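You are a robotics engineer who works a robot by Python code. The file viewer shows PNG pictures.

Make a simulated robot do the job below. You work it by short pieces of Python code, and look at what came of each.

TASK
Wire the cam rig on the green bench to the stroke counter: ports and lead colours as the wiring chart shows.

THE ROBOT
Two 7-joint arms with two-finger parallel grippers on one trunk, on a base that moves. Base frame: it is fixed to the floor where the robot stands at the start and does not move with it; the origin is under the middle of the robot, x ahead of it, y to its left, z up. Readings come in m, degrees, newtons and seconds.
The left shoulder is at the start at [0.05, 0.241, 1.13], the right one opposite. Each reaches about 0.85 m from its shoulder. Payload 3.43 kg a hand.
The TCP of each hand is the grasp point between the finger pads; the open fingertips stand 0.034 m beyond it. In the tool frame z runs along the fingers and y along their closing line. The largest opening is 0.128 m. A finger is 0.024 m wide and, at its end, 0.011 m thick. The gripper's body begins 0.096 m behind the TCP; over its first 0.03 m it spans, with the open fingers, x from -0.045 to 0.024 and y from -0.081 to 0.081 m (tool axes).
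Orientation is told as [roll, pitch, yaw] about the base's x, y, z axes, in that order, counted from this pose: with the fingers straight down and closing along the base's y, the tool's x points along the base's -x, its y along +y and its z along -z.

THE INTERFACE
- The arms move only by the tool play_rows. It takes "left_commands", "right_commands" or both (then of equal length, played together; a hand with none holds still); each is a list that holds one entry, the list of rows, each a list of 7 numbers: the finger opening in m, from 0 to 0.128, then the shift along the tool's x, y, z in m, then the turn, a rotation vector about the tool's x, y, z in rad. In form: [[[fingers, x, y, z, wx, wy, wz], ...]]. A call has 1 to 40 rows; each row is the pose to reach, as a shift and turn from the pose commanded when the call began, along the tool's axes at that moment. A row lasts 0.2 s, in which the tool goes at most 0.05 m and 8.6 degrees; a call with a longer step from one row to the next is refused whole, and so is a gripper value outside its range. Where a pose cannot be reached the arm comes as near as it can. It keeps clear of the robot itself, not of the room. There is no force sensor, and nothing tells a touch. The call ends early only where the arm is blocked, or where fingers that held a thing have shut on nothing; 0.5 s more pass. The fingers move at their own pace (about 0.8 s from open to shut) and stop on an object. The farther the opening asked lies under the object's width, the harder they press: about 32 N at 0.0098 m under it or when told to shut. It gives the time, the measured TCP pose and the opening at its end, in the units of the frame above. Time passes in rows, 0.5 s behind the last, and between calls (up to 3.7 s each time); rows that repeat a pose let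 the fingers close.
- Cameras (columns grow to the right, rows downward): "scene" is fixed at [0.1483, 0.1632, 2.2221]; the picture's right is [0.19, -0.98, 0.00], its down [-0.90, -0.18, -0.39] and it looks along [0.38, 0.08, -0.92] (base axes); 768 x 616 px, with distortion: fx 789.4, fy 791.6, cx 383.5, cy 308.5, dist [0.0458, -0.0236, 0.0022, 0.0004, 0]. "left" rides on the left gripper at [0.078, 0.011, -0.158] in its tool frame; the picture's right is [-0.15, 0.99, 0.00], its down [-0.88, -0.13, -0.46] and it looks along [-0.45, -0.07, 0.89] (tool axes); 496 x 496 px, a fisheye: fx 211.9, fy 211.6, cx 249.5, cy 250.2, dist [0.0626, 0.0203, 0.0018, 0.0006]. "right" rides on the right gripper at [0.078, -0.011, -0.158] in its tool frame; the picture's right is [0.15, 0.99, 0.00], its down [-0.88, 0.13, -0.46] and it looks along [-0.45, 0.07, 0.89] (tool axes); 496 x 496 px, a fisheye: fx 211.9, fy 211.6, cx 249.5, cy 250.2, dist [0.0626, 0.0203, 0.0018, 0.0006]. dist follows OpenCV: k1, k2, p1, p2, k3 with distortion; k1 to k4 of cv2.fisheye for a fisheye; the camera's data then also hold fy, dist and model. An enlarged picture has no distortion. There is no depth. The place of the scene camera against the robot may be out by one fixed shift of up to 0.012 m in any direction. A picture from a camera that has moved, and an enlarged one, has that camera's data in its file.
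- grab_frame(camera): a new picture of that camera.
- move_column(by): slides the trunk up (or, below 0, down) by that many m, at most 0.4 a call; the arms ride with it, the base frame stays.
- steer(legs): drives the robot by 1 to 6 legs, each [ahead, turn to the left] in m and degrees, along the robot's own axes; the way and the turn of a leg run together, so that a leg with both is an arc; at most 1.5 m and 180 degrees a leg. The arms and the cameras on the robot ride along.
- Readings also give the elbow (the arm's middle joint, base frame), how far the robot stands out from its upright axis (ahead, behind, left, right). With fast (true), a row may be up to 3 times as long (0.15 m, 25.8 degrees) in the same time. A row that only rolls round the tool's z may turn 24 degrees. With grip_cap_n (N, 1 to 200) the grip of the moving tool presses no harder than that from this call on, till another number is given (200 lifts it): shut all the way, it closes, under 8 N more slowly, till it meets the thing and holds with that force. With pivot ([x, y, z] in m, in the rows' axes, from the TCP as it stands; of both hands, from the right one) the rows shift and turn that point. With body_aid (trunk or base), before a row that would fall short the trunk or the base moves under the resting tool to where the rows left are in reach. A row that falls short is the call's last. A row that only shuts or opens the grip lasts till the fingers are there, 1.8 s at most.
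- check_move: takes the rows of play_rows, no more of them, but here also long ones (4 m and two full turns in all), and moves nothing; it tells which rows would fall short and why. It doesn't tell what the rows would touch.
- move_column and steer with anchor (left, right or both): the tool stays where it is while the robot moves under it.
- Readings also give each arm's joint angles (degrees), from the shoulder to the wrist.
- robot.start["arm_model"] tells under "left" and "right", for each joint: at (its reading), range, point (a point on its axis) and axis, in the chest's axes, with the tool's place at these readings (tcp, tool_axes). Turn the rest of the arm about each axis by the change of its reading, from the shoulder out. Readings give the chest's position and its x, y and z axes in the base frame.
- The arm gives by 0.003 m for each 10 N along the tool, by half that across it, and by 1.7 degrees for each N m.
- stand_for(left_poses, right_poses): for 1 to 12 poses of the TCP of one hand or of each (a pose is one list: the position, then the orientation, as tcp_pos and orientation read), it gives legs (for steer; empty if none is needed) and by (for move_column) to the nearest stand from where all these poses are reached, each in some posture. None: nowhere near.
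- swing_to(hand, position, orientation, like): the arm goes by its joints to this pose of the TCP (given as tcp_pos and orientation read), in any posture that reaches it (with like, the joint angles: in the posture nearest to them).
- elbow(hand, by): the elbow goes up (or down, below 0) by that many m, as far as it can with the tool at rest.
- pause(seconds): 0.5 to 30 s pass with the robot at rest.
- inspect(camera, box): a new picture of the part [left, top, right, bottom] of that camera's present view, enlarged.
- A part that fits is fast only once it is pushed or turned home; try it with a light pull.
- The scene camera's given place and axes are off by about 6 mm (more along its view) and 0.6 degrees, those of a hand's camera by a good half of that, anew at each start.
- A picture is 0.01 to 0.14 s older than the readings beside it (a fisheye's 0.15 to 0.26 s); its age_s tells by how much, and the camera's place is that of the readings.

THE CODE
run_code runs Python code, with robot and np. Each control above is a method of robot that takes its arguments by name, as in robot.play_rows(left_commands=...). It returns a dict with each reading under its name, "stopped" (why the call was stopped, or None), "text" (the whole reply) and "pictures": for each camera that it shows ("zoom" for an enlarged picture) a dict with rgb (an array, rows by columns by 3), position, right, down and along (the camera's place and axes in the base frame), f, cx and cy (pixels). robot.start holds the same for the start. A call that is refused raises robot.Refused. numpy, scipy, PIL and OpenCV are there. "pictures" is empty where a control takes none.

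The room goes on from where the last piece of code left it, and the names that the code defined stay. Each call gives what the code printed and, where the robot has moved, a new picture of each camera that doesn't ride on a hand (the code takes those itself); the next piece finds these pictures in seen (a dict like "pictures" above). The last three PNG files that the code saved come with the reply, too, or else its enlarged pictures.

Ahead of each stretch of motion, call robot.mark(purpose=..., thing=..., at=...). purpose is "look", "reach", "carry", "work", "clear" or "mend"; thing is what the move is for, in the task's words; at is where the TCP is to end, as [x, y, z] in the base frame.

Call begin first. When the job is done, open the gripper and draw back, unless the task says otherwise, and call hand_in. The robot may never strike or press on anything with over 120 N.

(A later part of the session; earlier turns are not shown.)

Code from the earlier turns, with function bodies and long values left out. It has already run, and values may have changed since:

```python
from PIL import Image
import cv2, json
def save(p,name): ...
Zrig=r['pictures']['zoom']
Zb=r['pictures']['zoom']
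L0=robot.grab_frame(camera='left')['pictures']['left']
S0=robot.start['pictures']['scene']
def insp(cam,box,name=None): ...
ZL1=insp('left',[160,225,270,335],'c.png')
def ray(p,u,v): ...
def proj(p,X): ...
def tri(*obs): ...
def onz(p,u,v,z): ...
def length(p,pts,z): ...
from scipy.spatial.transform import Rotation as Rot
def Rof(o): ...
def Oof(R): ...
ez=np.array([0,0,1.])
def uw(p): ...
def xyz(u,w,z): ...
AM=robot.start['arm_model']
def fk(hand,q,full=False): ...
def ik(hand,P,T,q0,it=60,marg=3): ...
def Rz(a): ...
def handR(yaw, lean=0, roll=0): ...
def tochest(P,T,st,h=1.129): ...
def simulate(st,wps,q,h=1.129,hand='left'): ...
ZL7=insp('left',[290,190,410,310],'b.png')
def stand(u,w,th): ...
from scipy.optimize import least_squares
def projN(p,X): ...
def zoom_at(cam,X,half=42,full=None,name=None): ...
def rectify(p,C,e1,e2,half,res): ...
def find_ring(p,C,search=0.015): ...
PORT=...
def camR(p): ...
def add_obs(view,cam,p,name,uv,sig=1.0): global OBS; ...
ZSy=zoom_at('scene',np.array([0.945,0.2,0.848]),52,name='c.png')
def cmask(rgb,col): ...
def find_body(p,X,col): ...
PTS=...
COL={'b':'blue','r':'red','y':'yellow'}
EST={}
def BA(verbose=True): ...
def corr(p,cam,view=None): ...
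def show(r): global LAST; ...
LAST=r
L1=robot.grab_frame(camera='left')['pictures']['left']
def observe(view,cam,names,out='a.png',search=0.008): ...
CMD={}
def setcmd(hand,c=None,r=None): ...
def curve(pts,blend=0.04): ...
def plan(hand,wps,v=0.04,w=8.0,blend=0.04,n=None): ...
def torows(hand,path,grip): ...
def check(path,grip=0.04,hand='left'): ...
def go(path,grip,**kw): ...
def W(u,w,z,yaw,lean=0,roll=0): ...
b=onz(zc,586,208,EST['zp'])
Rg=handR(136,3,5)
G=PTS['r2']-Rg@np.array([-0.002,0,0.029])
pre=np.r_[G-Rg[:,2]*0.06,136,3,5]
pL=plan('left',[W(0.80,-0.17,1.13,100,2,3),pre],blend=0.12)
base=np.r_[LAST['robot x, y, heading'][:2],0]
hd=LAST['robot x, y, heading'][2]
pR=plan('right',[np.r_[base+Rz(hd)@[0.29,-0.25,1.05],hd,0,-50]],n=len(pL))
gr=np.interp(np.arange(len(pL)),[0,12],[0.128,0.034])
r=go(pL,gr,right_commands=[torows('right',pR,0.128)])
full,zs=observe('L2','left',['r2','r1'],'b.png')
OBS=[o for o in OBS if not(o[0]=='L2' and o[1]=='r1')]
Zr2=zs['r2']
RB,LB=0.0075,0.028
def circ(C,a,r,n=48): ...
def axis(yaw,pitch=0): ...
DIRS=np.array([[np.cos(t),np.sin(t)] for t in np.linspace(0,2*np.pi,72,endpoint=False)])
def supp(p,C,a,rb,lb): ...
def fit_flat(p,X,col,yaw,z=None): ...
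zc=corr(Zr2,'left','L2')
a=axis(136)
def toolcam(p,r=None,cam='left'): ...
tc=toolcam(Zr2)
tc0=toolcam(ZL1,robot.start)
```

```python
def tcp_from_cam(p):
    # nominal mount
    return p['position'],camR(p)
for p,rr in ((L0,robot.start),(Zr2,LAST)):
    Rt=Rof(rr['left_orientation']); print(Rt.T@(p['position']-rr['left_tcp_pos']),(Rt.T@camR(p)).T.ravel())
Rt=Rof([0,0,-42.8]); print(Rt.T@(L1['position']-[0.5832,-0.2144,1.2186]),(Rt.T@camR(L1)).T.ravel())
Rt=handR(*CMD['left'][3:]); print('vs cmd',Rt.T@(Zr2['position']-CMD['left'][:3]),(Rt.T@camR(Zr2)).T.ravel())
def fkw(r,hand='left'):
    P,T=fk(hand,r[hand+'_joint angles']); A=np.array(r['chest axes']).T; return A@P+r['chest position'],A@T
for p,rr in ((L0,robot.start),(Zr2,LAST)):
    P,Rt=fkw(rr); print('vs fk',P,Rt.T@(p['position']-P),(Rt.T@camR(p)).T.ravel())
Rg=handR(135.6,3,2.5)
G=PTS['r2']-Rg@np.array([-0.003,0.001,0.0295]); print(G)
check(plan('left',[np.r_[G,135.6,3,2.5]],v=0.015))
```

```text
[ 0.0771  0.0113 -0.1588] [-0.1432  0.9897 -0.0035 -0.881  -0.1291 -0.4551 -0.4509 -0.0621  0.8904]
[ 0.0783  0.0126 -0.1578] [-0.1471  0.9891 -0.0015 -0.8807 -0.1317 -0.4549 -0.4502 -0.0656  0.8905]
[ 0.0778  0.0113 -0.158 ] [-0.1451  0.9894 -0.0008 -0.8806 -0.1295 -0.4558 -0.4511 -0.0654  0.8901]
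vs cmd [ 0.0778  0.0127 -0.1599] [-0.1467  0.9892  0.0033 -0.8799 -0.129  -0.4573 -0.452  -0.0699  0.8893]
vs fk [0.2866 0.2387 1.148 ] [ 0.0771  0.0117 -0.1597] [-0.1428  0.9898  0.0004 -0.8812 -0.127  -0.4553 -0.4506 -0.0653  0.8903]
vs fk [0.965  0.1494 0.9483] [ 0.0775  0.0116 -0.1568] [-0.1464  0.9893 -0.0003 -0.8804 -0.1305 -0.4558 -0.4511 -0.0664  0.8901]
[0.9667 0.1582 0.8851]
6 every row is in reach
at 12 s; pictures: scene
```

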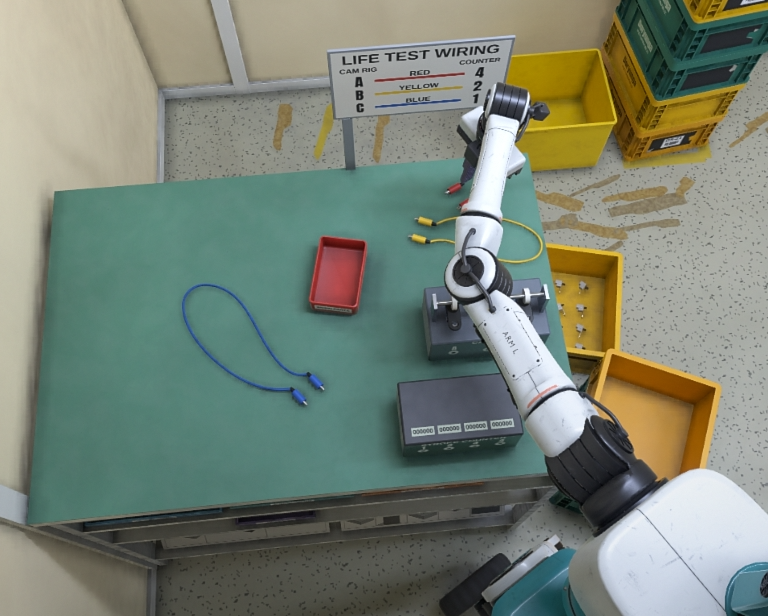

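```python
MP=np.array([0.078,0.011,-0.158]); MR=camR(dict(right=[-0.145,0.9894,0],down=[-0.8807,-0.129,-0.4557],along=[-0.4509,-0.066,0.8901]))
def camtcp(p):
    R=camR(p)@MR.T; return p['position']-R@MP,R
def intool(p):
    q=dict(p); q['position']=MP; q['right'],q['down'],q['along']=MR.T; return corr(q,'left')
tc=intool(Zr2); print([onz(tc,*uv,0.034) for uv in [(132,310),(358,278),(157,440)]])
print([onz(intool(ZL7),*uv,0.034) for uv in [(84,121),(84,190)]],[onz(intool(ZL1),*uv,0.034) for uv in [(141,20),(166,103)]])
Pc,Rc=camtcp(Zr2); bias=Pc-CMD['left'][:3]; print('bias',bias)
x,_=fit_flat(corr(Zr2,'left'),PTS['r2'],'red',136); print(x)
G=np.r_[x[:2],EST['zp']]-Rg@np.array([-0.0025,0.0005,0.0295])-bias
p=plan('left',[np.r_[G+[0,0,0.015],135.5,3,2.5],np.r_[G,135.5,3,2.5]],v=0.016)
r=go(p,0.025)
def handpic(name='a.png',c=(250,243),half=38):
    z=insp('left',[c[0]-half,c[1]-half,c[0]+half,c[1]+half]); 
    if name: Image.fromarray(z['rgb']).resize((992,992),Image.LANCZOS).save(name)
    return z
z=handpic(); Pc,Rc=camtcp(z); print('bias',Pc-CMD['left'][:3])
print(fit_flat(corr(z,'left'),PTS['r2'],'red',136))
R2=robot.grab_frame(camera='right')['pictures']['right']; Image.fromarray(R2['rgb']).resize((992,992),Image.LANCZOS).save('b.png')
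```

```text
[array([ 0.0121, -0.0175,  0.034 ]), array([0.0122, 0.0178, 0.034 ]), array([-0.0105, -0.0175,  0.034 ])]
[array([0.0118, 0.064 , 0.034 ]), array([-0.0101,  0.064 ,  0.034 ])] [array([ 0.0123, -0.0639,  0.034 ]), array([-0.0101, -0.064 ,  0.034 ])]
bias [-0.001  -0.0007  0.002 ]
[  0.9636   0.1615 135.3078  -0.0062   0.0254]
stopped None
clock 13.1
left_tcp_pos [0.965, 0.1573, 0.8855]
left_orientation [-2.6, -2.9, 135.9]
left_opening 0.0252
left_joint angles [38.5, 70.0, -14.6, 33.8, -123.6, 90.5, -48.6]
left_elbow [0.6734, 0.1018, 1.1276]
robot x, y, heading [0.2111, -0.1965, -42.9]
chest position [0.2099, -0.1971, 1.2029]
uw [ 0.9693 -0.1283  0.8855]
err mm [-1.9347 -1.4987  2.5384] deg [ 0.0013 -0.1369  0.2641]
bias [-0.0006 -0.0019  0.002 ]
(array([  0.9659,   0.1583, 135.12  ,  -0.0061,   0.0248]), np.float64(0.5919094105007316))
at 13 s; pictures: scene, a.png, b.png
```

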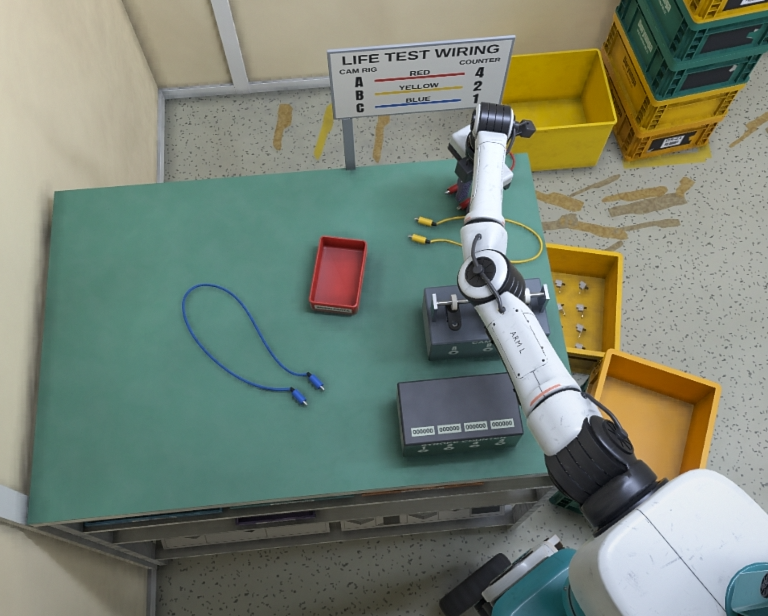

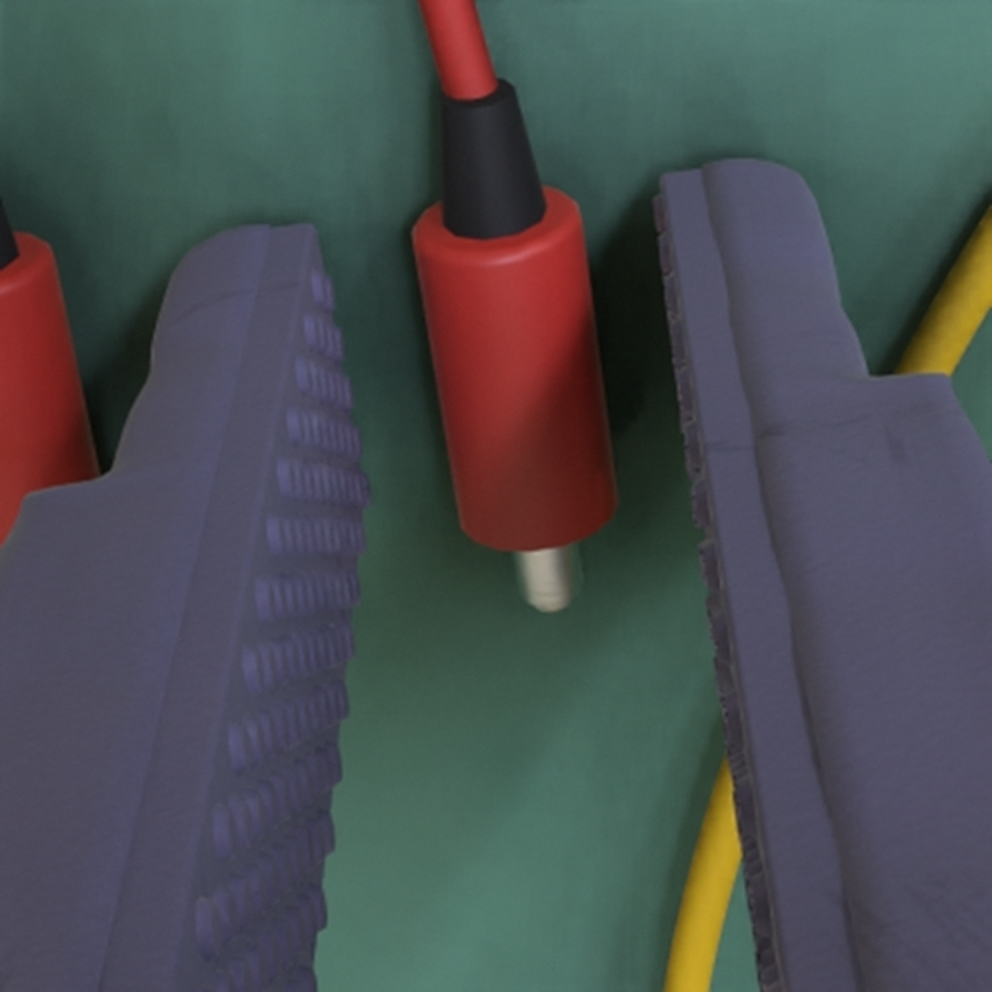

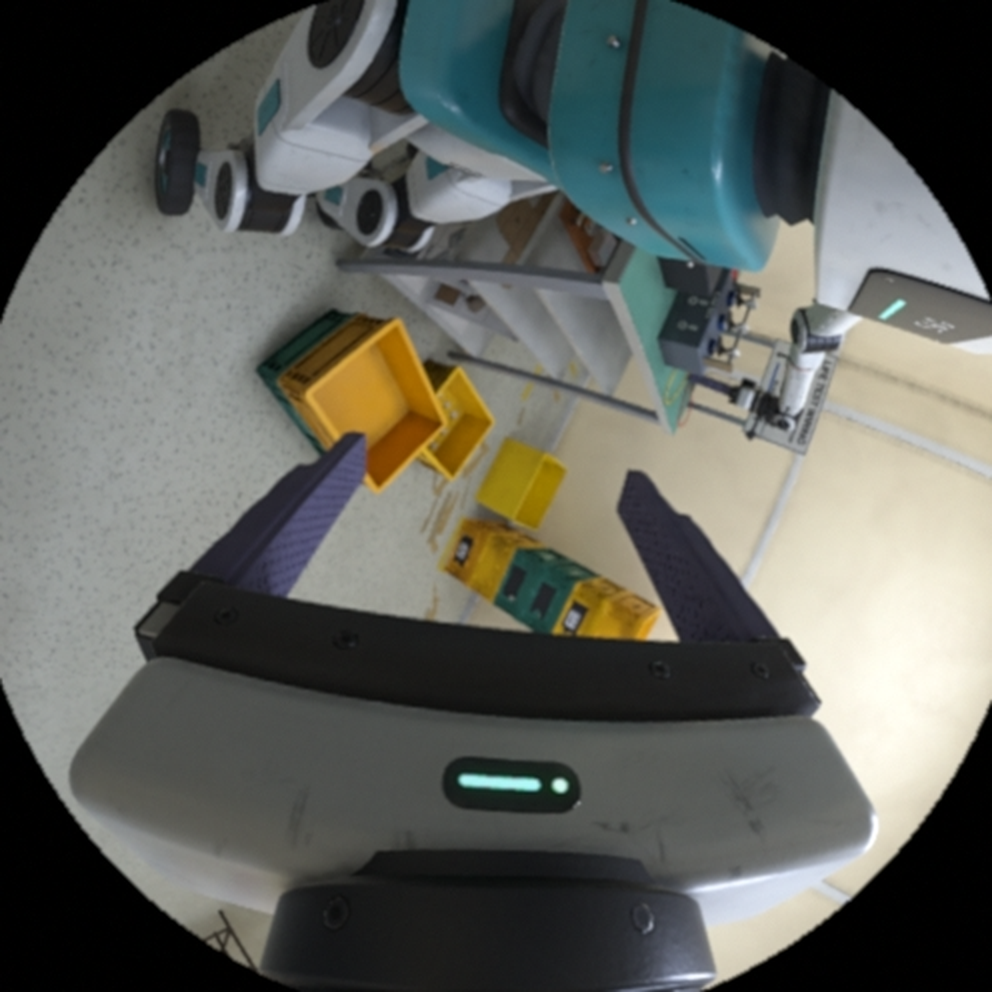

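```python
zold=z
z=handpic(); Pc,Rc=camtcp(z); print('bias',Pc-CMD['left'][:3],z['age_s'],z['f'],z['cx'],z['cy'],z['position'],zold['position'])
print(fit_flat(corr(z,'left'),PTS['r2'],'red',136))
print(np.degrees(Rot.from_matrix(Rc@handR(*CMD['left'][3:]).T).as_rotvec()))
uv,h=find_body(corr(z,'left'),PTS['r2'],'red'); t=z['rgb'].copy(); cv2.polylines(t,[h],True,(255,255,255),1); print(uv,proj(corr(z,'left'),PTS['r2']))
Image.fromarray(t).resize((992,992),Image.LANCZOS).save('a.png')
zr=zoom_at('right',PTS['r2'],20,R2); Image.fromarray(np.rot90(zr['rgb'])).resize((992,992),Image.LANCZOS).save('b.png')
zs_=zoom_at('scene',PTS['r2'],35,name='c.png')
```

```text
bias [-0.0006 -0.0019  0.002 ] 0.197 1353.9 244.8 295.5 [1.0154 0.0842 1.0382] [1.0154 0.0842 1.0382]
(array([  0.9659,   0.1583, 135.1433,  -0.0061,   0.0247]), np.float64(0.5618781082810907))
[-0.0488 -0.0818  0.1969]
[258.3297 182.9721] [257.0424 207.9172]
at 13 s; pictures: a.png, b.png, c.png
```

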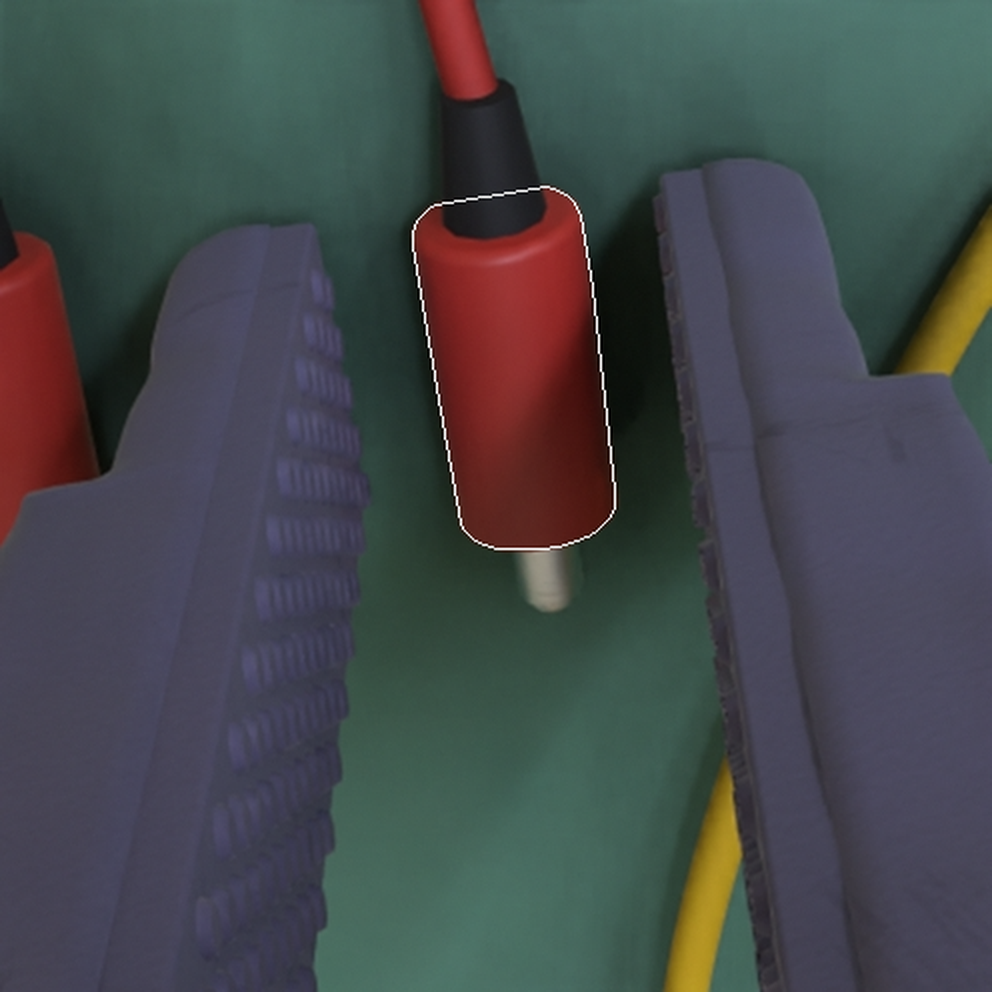

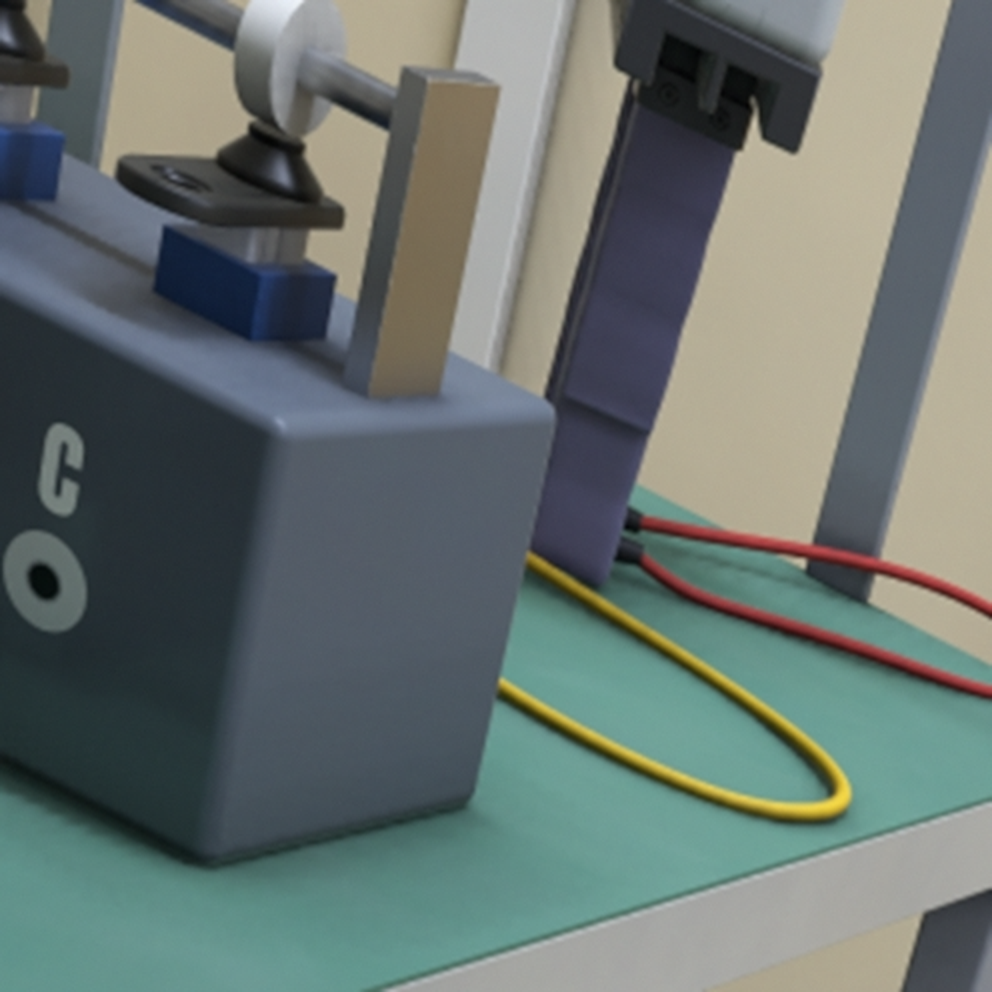

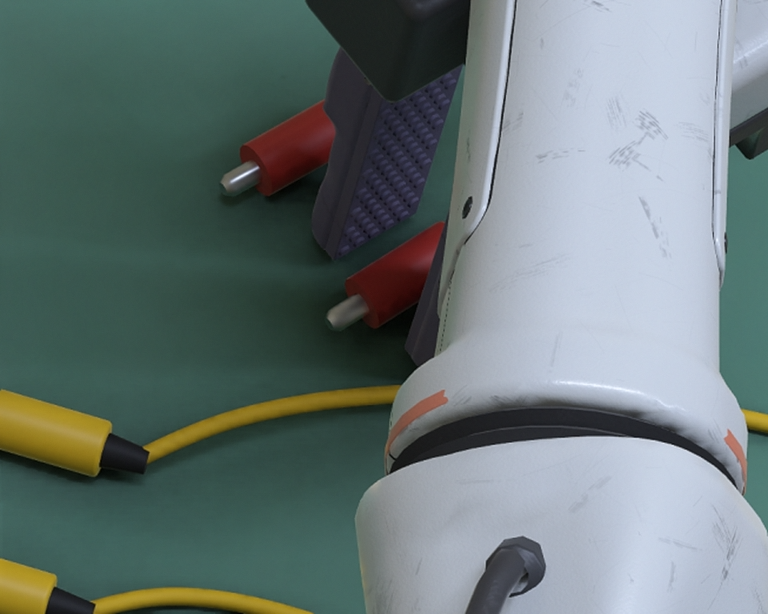

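```python
s1=corr(zs_,'scene'); s0=corr(ZSy,'scene'); zp=EST['zp']
print('r2 tip now/then',onz(s1,328,324,zp),onz(s0,473,278,zp)); print('r1 tip now/then',onz(s1,222,187,zp),onz(s0,402,188,zp))
zl=corr(z,'left'); print('tip left',onz(zl,275,305,zp),'back',onz(zl,239,45,zp),'L2:',onz(corr(Zr2,'left'),269.5,373,zp),onz(corr(Zr2,'left'),240,160,zp), 'scene back',onz(s0,586,208,zp))
for nm,(P_,R_) in dict(cam=camtcp(z),read=(np.array(LAST['left_tcp_pos']),Rof(LAST['left_orientation'])),fk=fkw(LAST)).items():
    print(nm,P_,[proj(s1,P_+R_@np.array(c)) for c in ([-0.0112,-0.0128,0.034],[0.0112,-0.0128,0.034])], proj(corr(zr,'right'),P_+R_@np.array([0.0112,0.019,0.034])))
print('back in right',proj(corr(zr,'right'),PTS['r2']-axis(135.6)*0.023),'seen',(495-552/2,643/2),'finger seen',(495-588/2,600/2))
print(Zr2['cx'],Zr2['cy'],Zr2['f'],Zr2['along'],full['along'])
```

```text
r2 tip now/then [0.9474 0.1773 0.8556] [0.9472 0.1774 0.8556]
r1 tip now/then [0.978  0.2066 0.8556] [0.977  0.2065 0.8556]
tip left [0.9508 0.1736 0.8556] back [0.9817 0.1424 0.8556] L2: [0.9481 0.1774 0.8556] [0.9802 0.1455 0.8556] scene back [0.9812 0.1444 0.8556]
cam [0.9663 0.1569 0.885 ] [array([345.6879, 258.3252]), array([424.1882, 212.173 ])] [203.2134 301.5285]
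read [0.965  0.1573 0.8855] [array([343.1525, 261.7408]), array([421.6369, 215.4572])] [204.5847 299.5429]
fk [0.9659 0.1575 0.8862] [array([343.0082, 256.6   ]), array([421.5728, 210.3855])] [205.8871 300.6402]
back in right [218.3968 318.8743] seen (219.0, 321.5) finger seen (201.0, 300.0)
244.5 484.7 1323.6 [-0.2574  0.4502 -0.855 ] [-0.2574  0.4502 -0.855 ]
at 13 s; pictures: none, as the robot has not moved
```

```python
c=CMD['left'].copy(); c[:3]+=-axis(135.5)*0.0032+[0,0,0.0004]
r=go([c,c],[0.022,0.0])
z=handpic(); Zgrip=z
zr=zoom_at('right',PTS['r2'],20,R2); Image.fromarray(np.rot90(zr['rgb'])).resize((992,992),Image.LANCZOS).save('b.png')
observe('R2','right',['B','C'],None,0.012)
```

```text
stopped None
clock 13.9
left_tcp_pos [0.9676, 0.1559, 0.8849]
left_orientation [-2.3, -2.9, 135.8]
left_opening 0.0116
left_joint angles [40.3, 69.4, -15.4, 32.7, -124.4, 90.6, -49.0]
left_elbow [0.6721, 0.101, 1.1242]
robot x, y, heading [0.2111, -0.1965, -42.9]
chest position [0.2098, -0.197, 1.2028]
uw [ 0.9714 -0.1304  0.8849]
err mm [-1.6171 -0.6558  1.5384] deg [-0.2133  0.0723  0.1795]
R2 B [-0.3544  0.6971] 0.9 942.9
R2 C [-0.4999  0.9835] 0.9 1001.3
at 14 s; pictures: scene, a.png, b.png
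```

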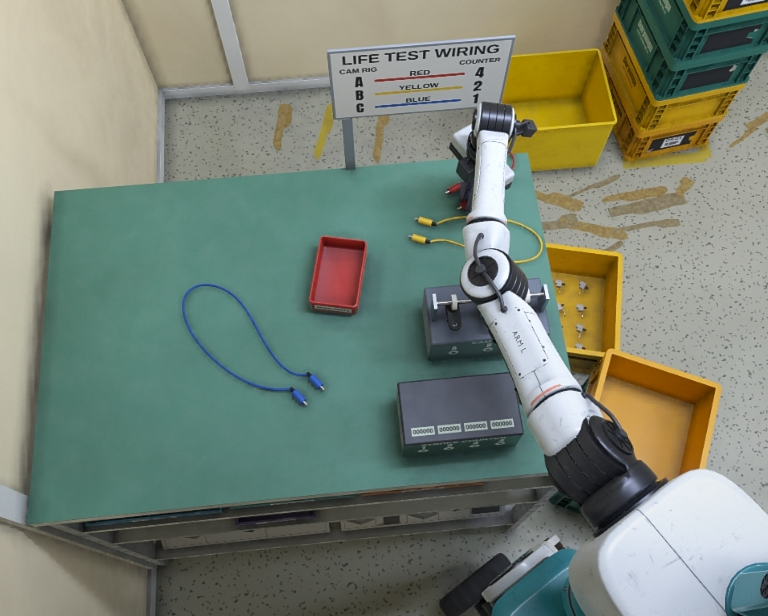

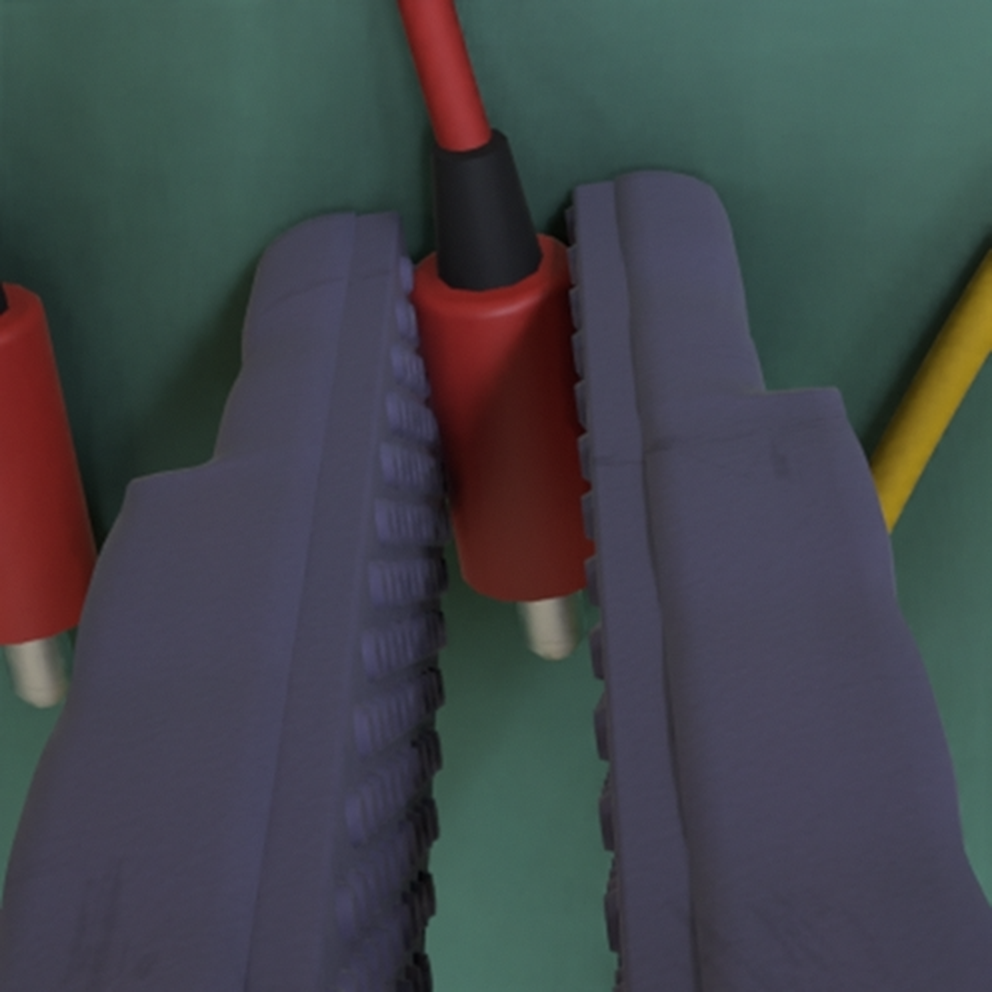

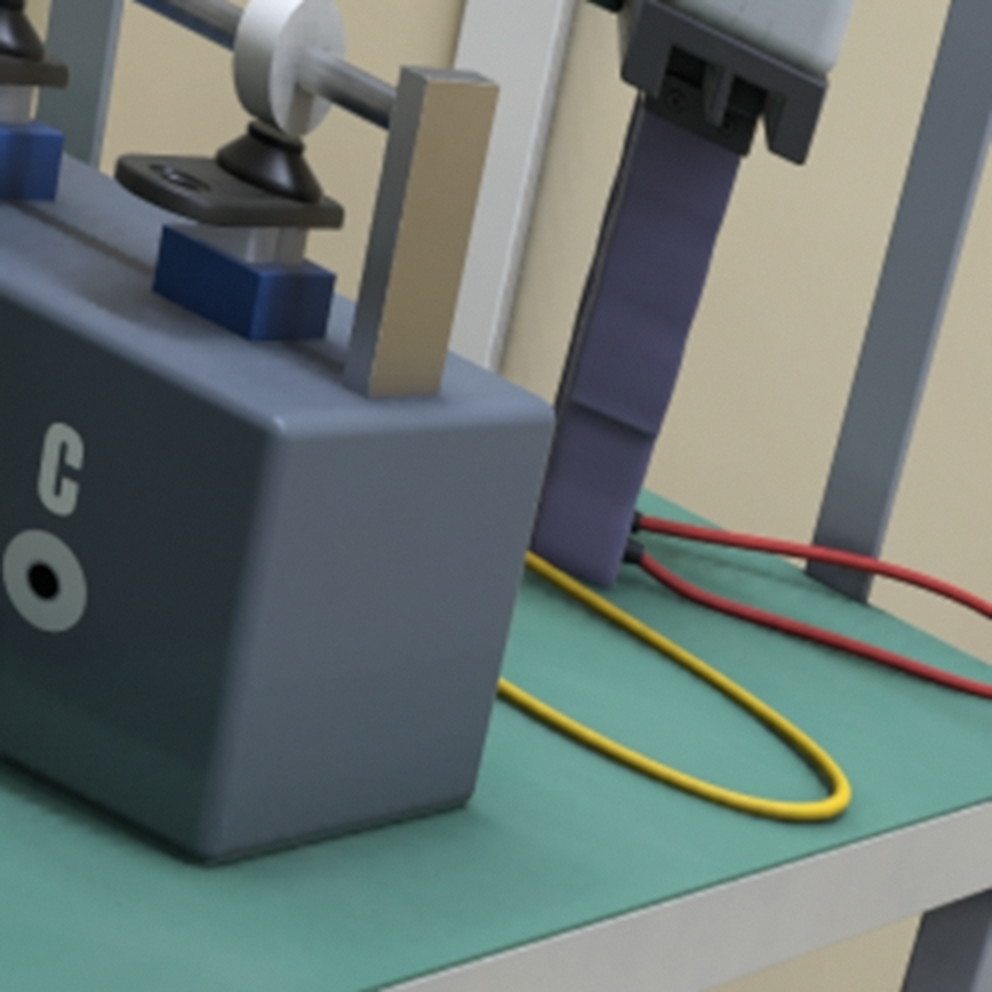

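```python
for wps in ([W(0.965,-0.13,1.0,135.5,3,6),W(0.90,-0.08,1.26,130,3,22),W(0.80,0.04,1.30,115,3,18),W(0.62,0.06,1.29,100,3,8)],
            [W(0.965,-0.13,1.0,135.5,3,6),W(0.90,-0.08,1.26,130,3,22),W(0.80,0.04,1.30,115,10,18),W(0.62,0.08,1.29,100,15,12)]):
    p=plan('left',wps,blend=0.08); check(p,0)
def ik2(P,T,q0,hand='left'):
    rg=np.array(AM[hand]['range']); mid=rg.mean(1); hw=(rg[:,1]-rg[:,0])/2; q0=np.clip(q0,rg[:,0]+1.1,rg[:,1]-1.1)
    def f(q):
        p,R=fk(hand,q); return np.r_[(P-p)*1000,250*cv2.Rodrigues(T@R.T)[0].ravel(),3*((q-mid)/hw)**4,0.02*(q-q0)]
    s=least_squares(f,q0,bounds=(rg[:,0]+1,rg[:,1]-1),max_nfev=60); return s.x,np.linalg.norm(s.fun[:6])
q=np.array(LAST['left_joint angles'])
for c in p: q,e=ik2(*tochest(c[:3],handR(*c[3:]),stand(0.145,-0.248,-59.7),1.2),q)
for th in range(-60,11,10):
    q,e=ik2(*tochest(c[:3],handR(*c[3:]),stand(0.145,-0.248,th),1.2),q); print(th,q.round(),round(e,1))
for th in (-10,0,10):
  qq=q
  for nm,c in dict(A=W(0.62,-0.053,0.917,17,3),p4=W(0.45,-0.11,0.917,17,3),p1=W(0.45,0.02,0.917,17,3),p1up=W(0.45,0.02,1.0,17,3),C=W(0.64,-0.177,0.917,17,3),blue=W(0.63,0.2,0.885,234,3)).items():
    qq,e=ik2(*tochest(c[:3],handR(*c[3:]),stand(0.145,-0.248,th),1.2),qq); print(th,nm,qq.round(),round(e,1))
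```

```text
19 left hand would fall short: row 17, 18, 19 (row 17: joint 2, 6 at its end (1 is at the shoulder); short by 0.03 m and 3.0 degrees; another posture of the arm reaches the last pose; with body_aid the robot looks for a place from which the rows are in reach)
19 left hand would fall short: row 17, 18, 19 (row 17: joint 2, 6 at its end (1 is at the shoulder); short by 0.035 m and 3.0 degrees; another posture of the arm reaches the last pose; with body_aid the robot looks for a place from which the rows are in reach)
-60 [ 68. 146. -37.  97. -82. 114. -77.] 97.9
-50 [ 61. 146. -29. 105. -71. 114. -72.] 25.9
-40 [ 49. 141. -18. 105. -65. 111. -68.] 0.1
-30 [ 32. 136.  -5. 102. -62. 105. -66.] 0.0
-20 [ 12. 134.  13.  98. -61. 102. -65.] 0.0
-10 [ -9. 136.  34.  91. -62. 100. -65.] 0.1
0 [-27. 142.  53.  82. -65. 101. -66.] 0.1
10 [-52. 146.  90.  77. -83. 111. -65.] 15.1
-10 A [ -57.  133.   37.  112.  -80.   56. -117.] 0.1
-10 p4 [-57. 139.  42. 143. -96.  57. -76.] 4.2
-10 p1 [ -19.  114.   -4.  143.  -95.   57. -112.] 15.5
-10 p1up [   5.  113.   -4.  143.  -75.   72. -121.] 17.1
-10 C [ -65.  146.   50.  105.  -78.   57. -108.] 25.5
-10 blue [ -61.  146.  -25.   71. -163.  -53. -171.] 78.1
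0 A [ -65.  146.   47.  102.  -76.   58. -123.] 2.5
0 p4 [-65. 146.  54. 136. -94.  60. -83.] 1.4
0 p1 [ -43.  124.   24.  140.  -95.   55. -109.] 0.1
0 p1up [ -27.  119.   29.  140.  -77.   68. -118.] 0.1
0 C [ -65.  146.   54.  108.  -80.   51. -113.] 82.9
0 blue [ -65.  146.  -12.   64. -163.  -56. -171.] 111.1
10 A [ -65.  146.   52.  105.  -78.   53. -128.] 60.6
10 p4 [-65. 146.  56. 132. -90.  57. -97.] 38.0
10 p1 [ -55.  136.   39.  131.  -89.   54. -113.] 0.1
10 p1up [ -44.  132.   45.  131.  -74.   65. -121.] 0.0
10 C [ -65.  146.   57.  112.  -81.   46. -119.] 140.8
10 blue [ -65.  146.    0.   68. -163.  -49. -171.] 159.0
at 14 s; pictures: scene
```

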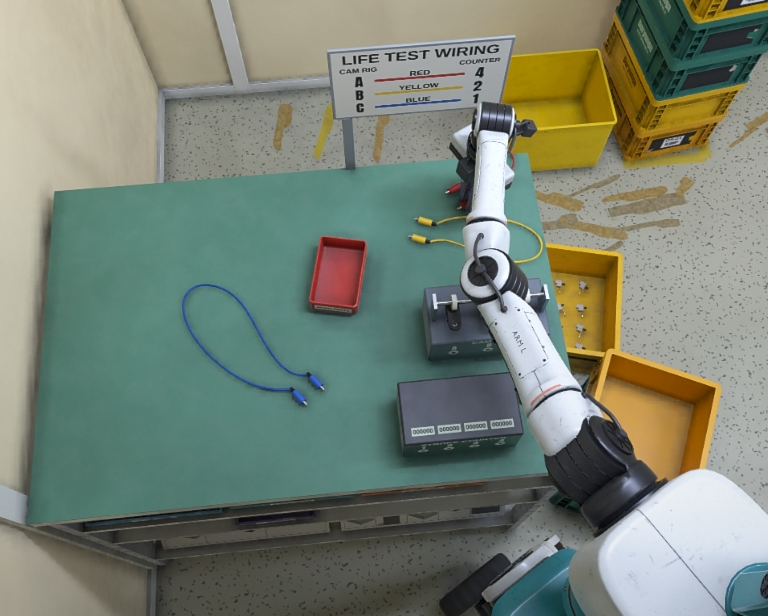

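```python
def asif(c,turn):
    # pose that, after the base turns by 'turn', becomes c
    b=np.r_[LAST['robot x, y, heading'][:2],0]; return np.r_[b+Rz(-turn)@(c[:3]-b),c[3]-turn,c[4:]]
wps=[W(0.965,-0.132,0.98,135.5,3,5),W(0.90,-0.20,1.27,115,8,20),W(0.80,-0.28,1.38,90,14,16),W(0.70,-0.36,1.38,65,15,10)]
p=plan('left',wps,blend=0.08); check(p,0)
ext=[asif(c,63) for c in (W(0.535,0.14,1.22,90,3,0),W(0.62,-0.053,1.0,17,3),W(0.62,-0.053,0.917,17,3),W(0.64,-0.177,0.917,17,3),W(0.45,-0.11,0.917,17,3),W(0.45,0.02,0.917,17,3))]
check(np.vstack([p,ext]),0)
q=np.array(LAST['left_joint angles'])
for i,c in enumerate(p):
    q,e=ik('left',*tochest(c[:3],handR(*c[3:]),stand(0.145,-0.248,-59.7),1.2),q)
    if i%3==0: print(q.round(),e)
print('rig top',uw(tri((corr(Zrig,'scene'),704,198),(corr(zr,'right'),495-82/2,430/2))[0]))
```

```text
19 left hand would fall short: row 13, 14, 15, 16, 17, 18, 19 (row 13: joint 1, 3, 6 at its end (1 is at the shoulder); short by 0.039 m and 5.0 degrees; another posture of the arm reaches the last pose; with body_aid the robot looks for a place from which the rows are in reach)
25 left hand would fall short: row 13, 14, 15, 16, 17, 18, 19, 20, 21, 22, 23, 24, 25 (row 13: joint 1, 3, 6 at its end (1 is at the shoulder); short by 0.039 m and 5.0 degrees; another posture of the arm reaches the last pose; with body_aid the robot looks for a place from which the rows are in reach)
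[  39.   71.  -15.   36. -124.   93.  -47.] 0.00015883158576331658
[  40.   80.  -12.   54. -122.  106.  -41.] 0.00011553532645753559
[ 131.   84. -105.   65. -112.  112.  -39.] 0.00012691568450277566
[ 167.   70. -144.   65. -100.  112.  -42.] 0.007610319841063481
[ 167.   56. -144.   62.  -89.  112.  -50.] 0.03258598300478009
[ 167.   44. -144.   64.  -75.  112.  -58.] 0.04822586499477033
[ 167.   35. -144.   69.  -60.  112.  -64.] 0.03669623872519703
rig top [ 0.6924 -0.2116  0.9962]
at 14 s; pictures: scene
```

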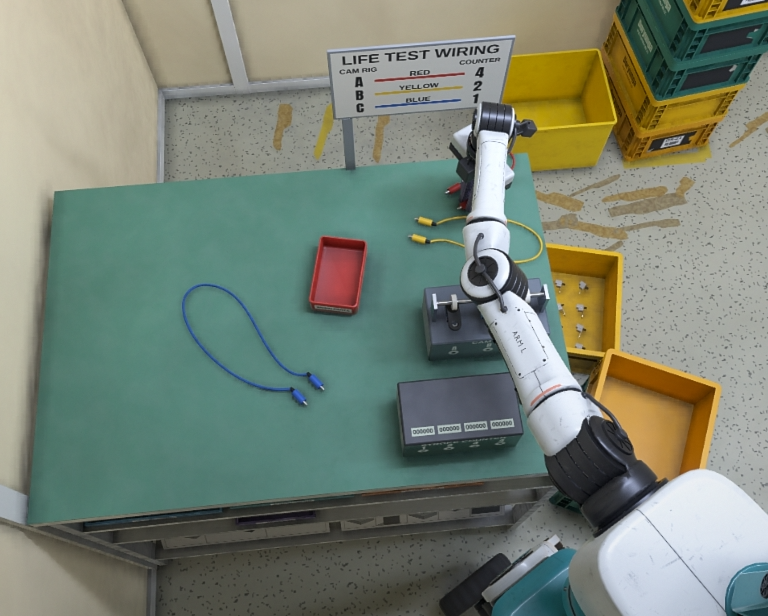

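```python
wps=[W(0.965,-0.132,0.97,135.5,3,6),W(0.92,-0.19,1.25,118,8,36),W(0.83,-0.27,1.39,98,14,48),W(0.72,-0.36,1.40,75,18,46)]
p=plan('left',wps,blend=0.08); check(p,0)
ext=[asif(c,63) for c in (W(0.535,0.14,1.22,100,10,20),W(0.62,-0.053,1.0,17,3),W(0.62,-0.053,0.917,17,3),W(0.64,-0.177,0.917,17,3),W(0.45,-0.11,0.917,17,3),W(0.45,0.02,0.917,17,3))]
check(np.vstack([p,ext]),0)
q=np.array(LAST['left_joint angles'])
for i,c in enumerate(np.vstack([p,ext])):
    q,e=ik('left',*tochest(c[:3],handR(*c[3:]),stand(0.145,-0.248,-59.7),1.2),q)
    if i%3==0 or i>=len(p): print(q.round(),e)
```

```text
19 left hand would fall short: row 12, 13, 14, 15, 16, 17, 18, 19 (row 12: joint 1, 6 at its end (1 is at the shoulder); short by 0.029 m and 3.0 degrees; another posture of the arm reaches the last pose; with body_aid the robot looks for a place from which the rows are in reach)
25 left hand would fall short: row 12, 13, 14, 15, 16, 17, 18, 19, 20, 21, 22, 23, 24, 25 (row 12: joint 1, 6 at its end (1 is at the shoulder); short by 0.029 m and 3.0 degrees; another posture of the arm reaches the last pose; with body_aid the robot looks for a place from which the rows are in reach)
[  38.   72.  -14.   37. -123.   93.  -47.] 8.18067211016109e-05
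[  29.   84.   -9.   60. -117.  101.  -36.] 3.652666828114781e-05
[  63.   87.  -33.   76. -125.  112.  -35.] 0.0001922120023844803
[ 167.   78. -137.   81. -120.  112.  -35.] 0.009413489636272093
[ 167.   66. -133.   83. -115.  112.  -37.] 0.028193058650244667
[ 167.   58. -126.   89. -107.  112.  -37.] 0.03637835830729078
[ 167.   53. -120.   98.  -96.  112.  -35.] 0.023987310206950694
[ 155.   67. -119.  111.  -76.   99.  -59.] 0.00019746183014740637
[ 117.   33. -120.   98.  -72.   72. -127.] 2.217927917640132e-05
[ 108.   32. -124.   97.  -79.   63. -124.] 0.00017021885628443924
[ 104.   12. -119.   84.  -75.   65. -117.] 3.3713147403915165e-05
[ 117.   29. -127.  133.  -91.   57.  -86.] 7.30465878088639e-05
[ 127.   57. -143.  137.  -95.   61. -111.] 0.0001023154043620238
at 14 s; pictures: scene
```

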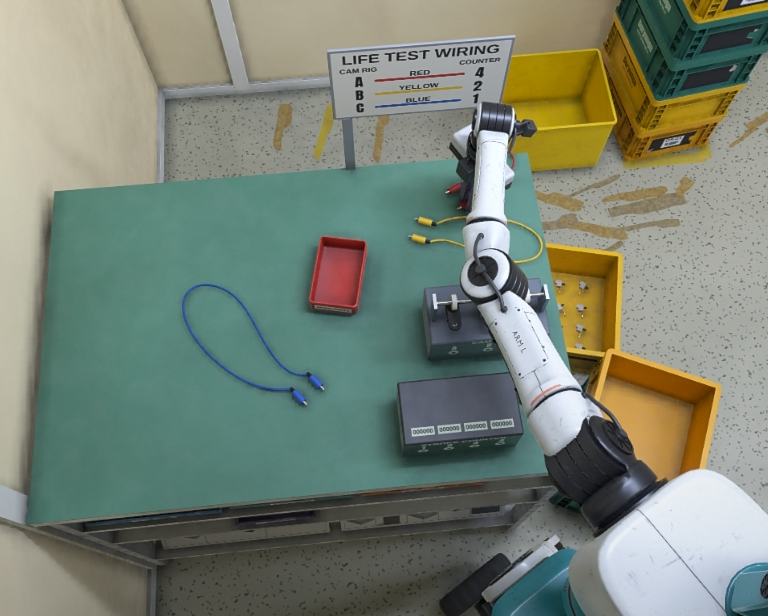

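```python
wps=[W(0.965,-0.135,0.96,135.5,3,8),W(0.93,-0.20,1.22,118,8,45),W(0.85,-0.28,1.39,98,14,70),W(0.72,-0.38,1.40,72,18,68)]
p=plan('left',wps,blend=0.08); check(p,0)
ext=[asif(c,63) for c in (W(0.535,0.14,1.22,110,10,35),W(0.62,-0.053,1.0,17,3),W(0.62,-0.053,0.917,17,3),W(0.64,-0.177,0.917,17,3),W(0.45,-0.11,0.917,17,3),W(0.45,0.02,0.917,17,3))]
check(np.vstack([p,ext]),0)
q=np.array(LAST['left_joint angles'])
for i,c in enumerate(np.vstack([p,ext])):
    q,e=ik('left',*tochest(c[:3],handR(*c[3:]),stand(0.145,-0.248,-59.7),1.2),q)
    pts=fk('left',q,True)[2]
    if i%2==0 or i>=len(p): print(q.round(),round(e,4),pts[3],uw(Rz(-42.9)@pts[3]+[0.211,-0.1965,1.2]),pts[5])
```

```text
19 every row is in reach
25 left hand would fall short: row 21, 22, 23, 24, 25 (row 21: joint 3, 7 at its end (1 is at the shoulder); short by 0.05 m and 43.0 degrees; another posture of the arm reaches the last pose; with body_aid the robot looks for a place from which the rows are in reach)
[  36.   72.  -14.   39. -122.   92.  -46.] 0.0001 [ 0.1245  0.5347 -0.0691] [ 0.6697 -0.0868  1.1309] [ 0.3282  0.7558 -0.0621]
[  22.   83.   -7.   59. -115.   96.  -34.] 0.0001 [ 0.0835  0.5484 -0.0309] [ 0.6608 -0.0445  1.1691] [0.3319 0.7127 0.0107]
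[  16.   98.  -12.   75. -105.   91.  -25.] 0.0002 [0.0582 0.5489 0.0412] [ 0.6485 -0.0224  1.2412] [0.3381 0.6538 0.0739]
[  17.  105.  -10.   86. -109.   93.  -21.] 0.0002 [0.0465 0.5416 0.0788] [ 0.6363 -0.016   1.2788] [0.338  0.596  0.1286]
[  16.  111.   -4.   93. -112.   94.  -20.] 0.0001 [0.0385 0.5303 0.1129] [ 0.6225 -0.0148  1.3129] [0.3325 0.5405 0.1757]
[  16.  118.    1.  100. -114.   94.  -19.] 0.0 [0.0302 0.5158 0.1438] [ 0.6058 -0.0149  1.3438] [0.3207 0.4824 0.2138]
[  16.  123.    7.  106. -115.   94.  -18.] 0.0 [0.0225 0.4993 0.1707] [ 0.5876 -0.0167  1.3707] [0.3046 0.4265 0.2452]
[  16.  128.   14.  111. -113.   92.  -18.] 0.0 [0.0159 0.4839 0.1909] [ 0.571  -0.0187  1.3909] [0.2829 0.3691 0.2681]
[  15.  131.   23.  116. -105.   91.  -18.] 0.0 [0.0142 0.471  0.206 ] [ 0.559  -0.0238  1.406 ] [0.2601 0.3138 0.2785]
[ 13. 134.  29. 118. -99.  89. -18.] 0.0 [0.0167 0.4592 0.2188] [ 0.5501 -0.0318  1.4188] [0.246  0.2761 0.2841]
[  6. 117.  27. 124. -80.  80. -44.] 0.0 [0.0515 0.5123 0.1516] [ 0.6135 -0.0351  1.3516] [0.2792 0.3249 0.2104]
[ -63.  144.   61.  100.  -73.   71. -127.] 0.0095 [0.287  0.4093 0.1098] [ 0.6434 -0.2904  1.3098] [0.4662 0.179  0.0371]
[ -63.  144.   47.  105.  -77.   54. -125.] 0.0324 [0.2873 0.4115 0.1057] [ 0.6454 -0.2895  1.3057] [ 0.4491  0.2018 -0.0366]
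[ -63.  144.   53.  112.  -80.   48. -116.] 0.1128 [0.2873 0.4105 0.1075] [ 0.6445 -0.2901  1.3075] [ 0.4188  0.1711 -0.0184]
[-63. 144.  53. 135. -92.  58. -90.] 0.0211 [0.2873 0.4105 0.1073] [ 0.6446 -0.29    1.3073] [ 0.3     0.1485 -0.0396]
[ -55.  121.   40.  137.  -95.   63. -111.] 0.0 [0.2008 0.499  0.0852] [ 0.6774 -0.1707  1.2852] [ 0.3084  0.2515 -0.0473]
at 14 s; pictures: scene
```

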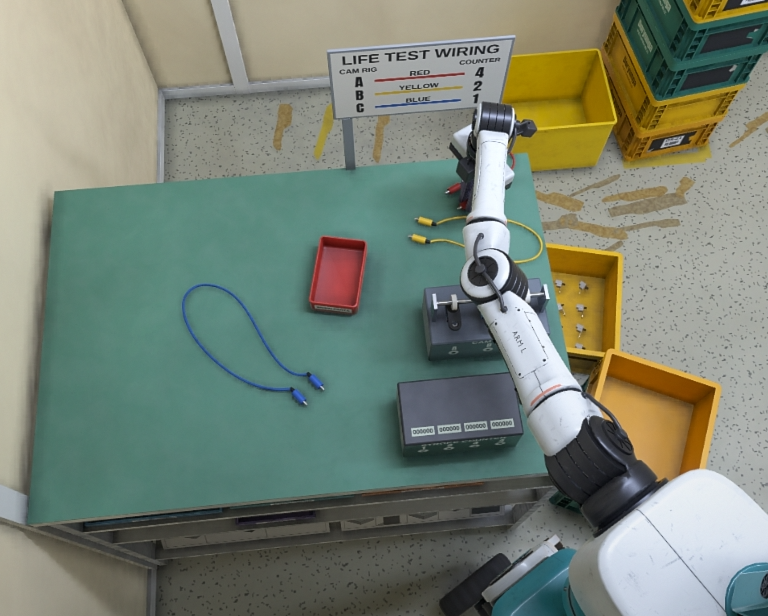

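```python
def chain(wps,ext_w,turn):
    p=plan('left',wps,blend=0.08)
    ext=[asif(c,turn) for c in ext_w]
    check(np.vstack([p,ext]),0); return p
tail=[W(0.62,-0.053,1.0,17,3),W(0.62,-0.053,0.917,17,3),W(0.64,-0.177,0.917,17,3),W(0.45,-0.11,0.917,17,3),W(0.45,0.02,0.917,17,3)]
for nm,wps,mid in (
 ('a',[W(0.965,-0.135,0.96,135.5,3,6),W(0.94,-0.20,1.22,120,8,32),W(0.86,-0.32,1.30,95,12,42)],[W(0.53,0.15,1.2,90,15,15)]),
 ('b',[W(0.965,-0.135,0.96,135.5,3,6),W(0.93,-0.22,1.22,115,10,28),W(0.83,-0.38,1.30,75,20,30)],[W(0.53,0.15,1.2,80,15,10)]),
 ('c',[W(0.965,-0.135,0.96,135.5,3,6),W(0.93,-0.22,1.22,105,18,28),W(0.83,-0.38,1.30,50,35,20)],[W(0.53,0.15,1.2,60,20,5)]),
 ):
    print(nm); p=chain(wps,mid+tail,63); print(len(p))
```

```text
a
20 left hand would fall short: row 16, 17, 18, 19, 20 (row 16: joint 3, 7 at its end (1 is at the shoulder); short by 0.044 m and 43.0 degrees; another posture of the arm reaches the last pose; with body_aid the robot looks for a place from which the rows are in reach)
14
b
21 left hand would fall short: row 17, 18, 19, 20, 21 (row 17: joint 3, 7 at its end (1 is at the shoulder); short by 0.043 m and 43.0 degrees; another posture of the arm reaches the last pose; with body_aid the robot looks for a place from which the rows are in reach)
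15
c
23 left hand would fall short: row 19, 20, 21, 22, 23 (row 19: joint 3, 7 at its end (1 is at the shoulder); short by 0.04 m and 42.0 degrees; another posture of the arm reaches the last pose; with body_aid the robot looks for a place from which the rows are in reach)
17
at 14 s; pictures: scene
```

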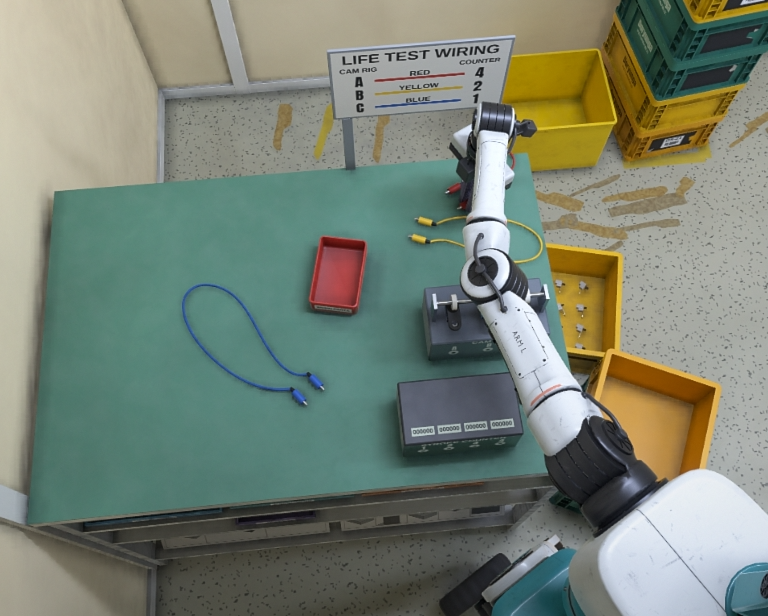

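```python
def torows(hand,path,grip):
    c0=CMD[hand]; Rc=handR(*c0[3:]); g=np.broadcast_to(grip,len(path)); rows=[]; prev=np.zeros(3)
    for c,gi in zip(path,g):
        v=Rot.from_matrix(Rc.T@handR(*c[3:])).as_rotvec(); n=np.linalg.norm(v)
        if n>1:
            v2=v*(1-2*np.pi/n)
            if np.linalg.norm(v2-prev)<np.linalg.norm(v-prev): v=v2
        prev=v; rows.append([float(gi)]+[float(x) for x in np.r_[Rc.T@(c[:3]-c0[:3]),v]])
    return rows
for nm,wps,mid in (
 ('a',[W(0.965,-0.135,0.96,135.5,3,6),W(0.94,-0.20,1.22,120,8,32),W(0.86,-0.32,1.30,95,12,42)],[W(0.53,0.15,1.2,90,15,15)]),
 ('b',[W(0.965,-0.135,0.96,135.5,3,6),W(0.93,-0.22,1.22,115,10,28),W(0.83,-0.38,1.30,75,20,30)],[W(0.53,0.15,1.2,80,15,10)]),
 ('c',[W(0.965,-0.135,0.96,135.5,3,6),W(0.93,-0.22,1.22,105,18,28),W(0.83,-0.38,1.30,50,35,20)],[W(0.53,0.15,1.2,60,20,5)]),
 ('d',[W(0.965,-0.135,0.96,135.5,3,8),W(0.95,-0.16,1.26,112,16,40),W(0.85,-0.28,1.39,80,36,52),W(0.72,-0.38,1.40,45,52,40)],[W(0.53,0.15,1.2,70,22,12)]),
 ):
    print(nm); p=chain(wps,mid+tail,63); print(len(p))
```

```text
a
20 every row is in reach
14
b
21 every row is in reach
15
c
23 every row is in reach
17
d
27 every row is in reach
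21
at 14 s; pictures: scene
```

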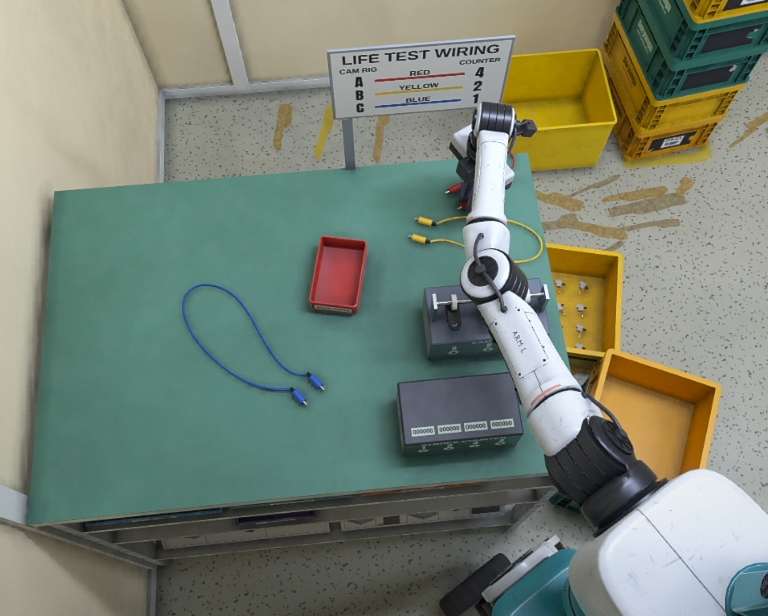

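```python
wps=[W(0.968,-0.132,0.96,135.5,3,6),W(0.955,-0.15,1.27,115,13,38),W(0.83,-0.34,1.34,72,28,34)]
p=plan('left',wps,v=0.036,blend=0.08)
t=robot.check_move(left_commands=[torows('left',np.vstack([p,[asif(c,63) for c in [W(0.53,0.15,1.2,80,15,10)]+tail]]),0)])['text']; print(t)
def views(rot=True):
    Lf=robot.grab_frame(camera='left')['pictures']['left']; Rf=robot.grab_frame(camera='right')['pictures']['right']
    Image.fromarray(np.hstack([Lf['rgb'],np.rot90(Rf['rgb'])])).resize((1984,992),Image.LANCZOS).save('c.png'); return Lf,Rf
if 'every row' in t:
    robot.mark(purpose='carry',thing='red lead',at=[float(x) for x in xyz(0.615,-0.053,0.918)])
    r=go(p,0); z=handpic(); Lf,Rf=views()
```

```text
every row is in reach
stopped None
clock 18.4
left_tcp_pos [0.8925, -0.0856, 1.3409]
left_orientation [-37.1, -22.9, 88.3]
left_opening 0.0116
left_joint angles [156.2, 58.3, -121.1, 86.4, -106.7, 114.4, -52.3]
left_elbow [0.6428, 0.0803, 1.3586]
robot x, y, heading [0.2111, -0.1965, -42.9]
chest position [0.2107, -0.1956, 1.2007]
uw [ 0.8297 -0.3399  1.3409]
err mm [-0.346  -0.0078  0.9   ] deg [ 0.0017  0.2554 -0.1508]
at 20 s; pictures: scene, a.png, c.png
```

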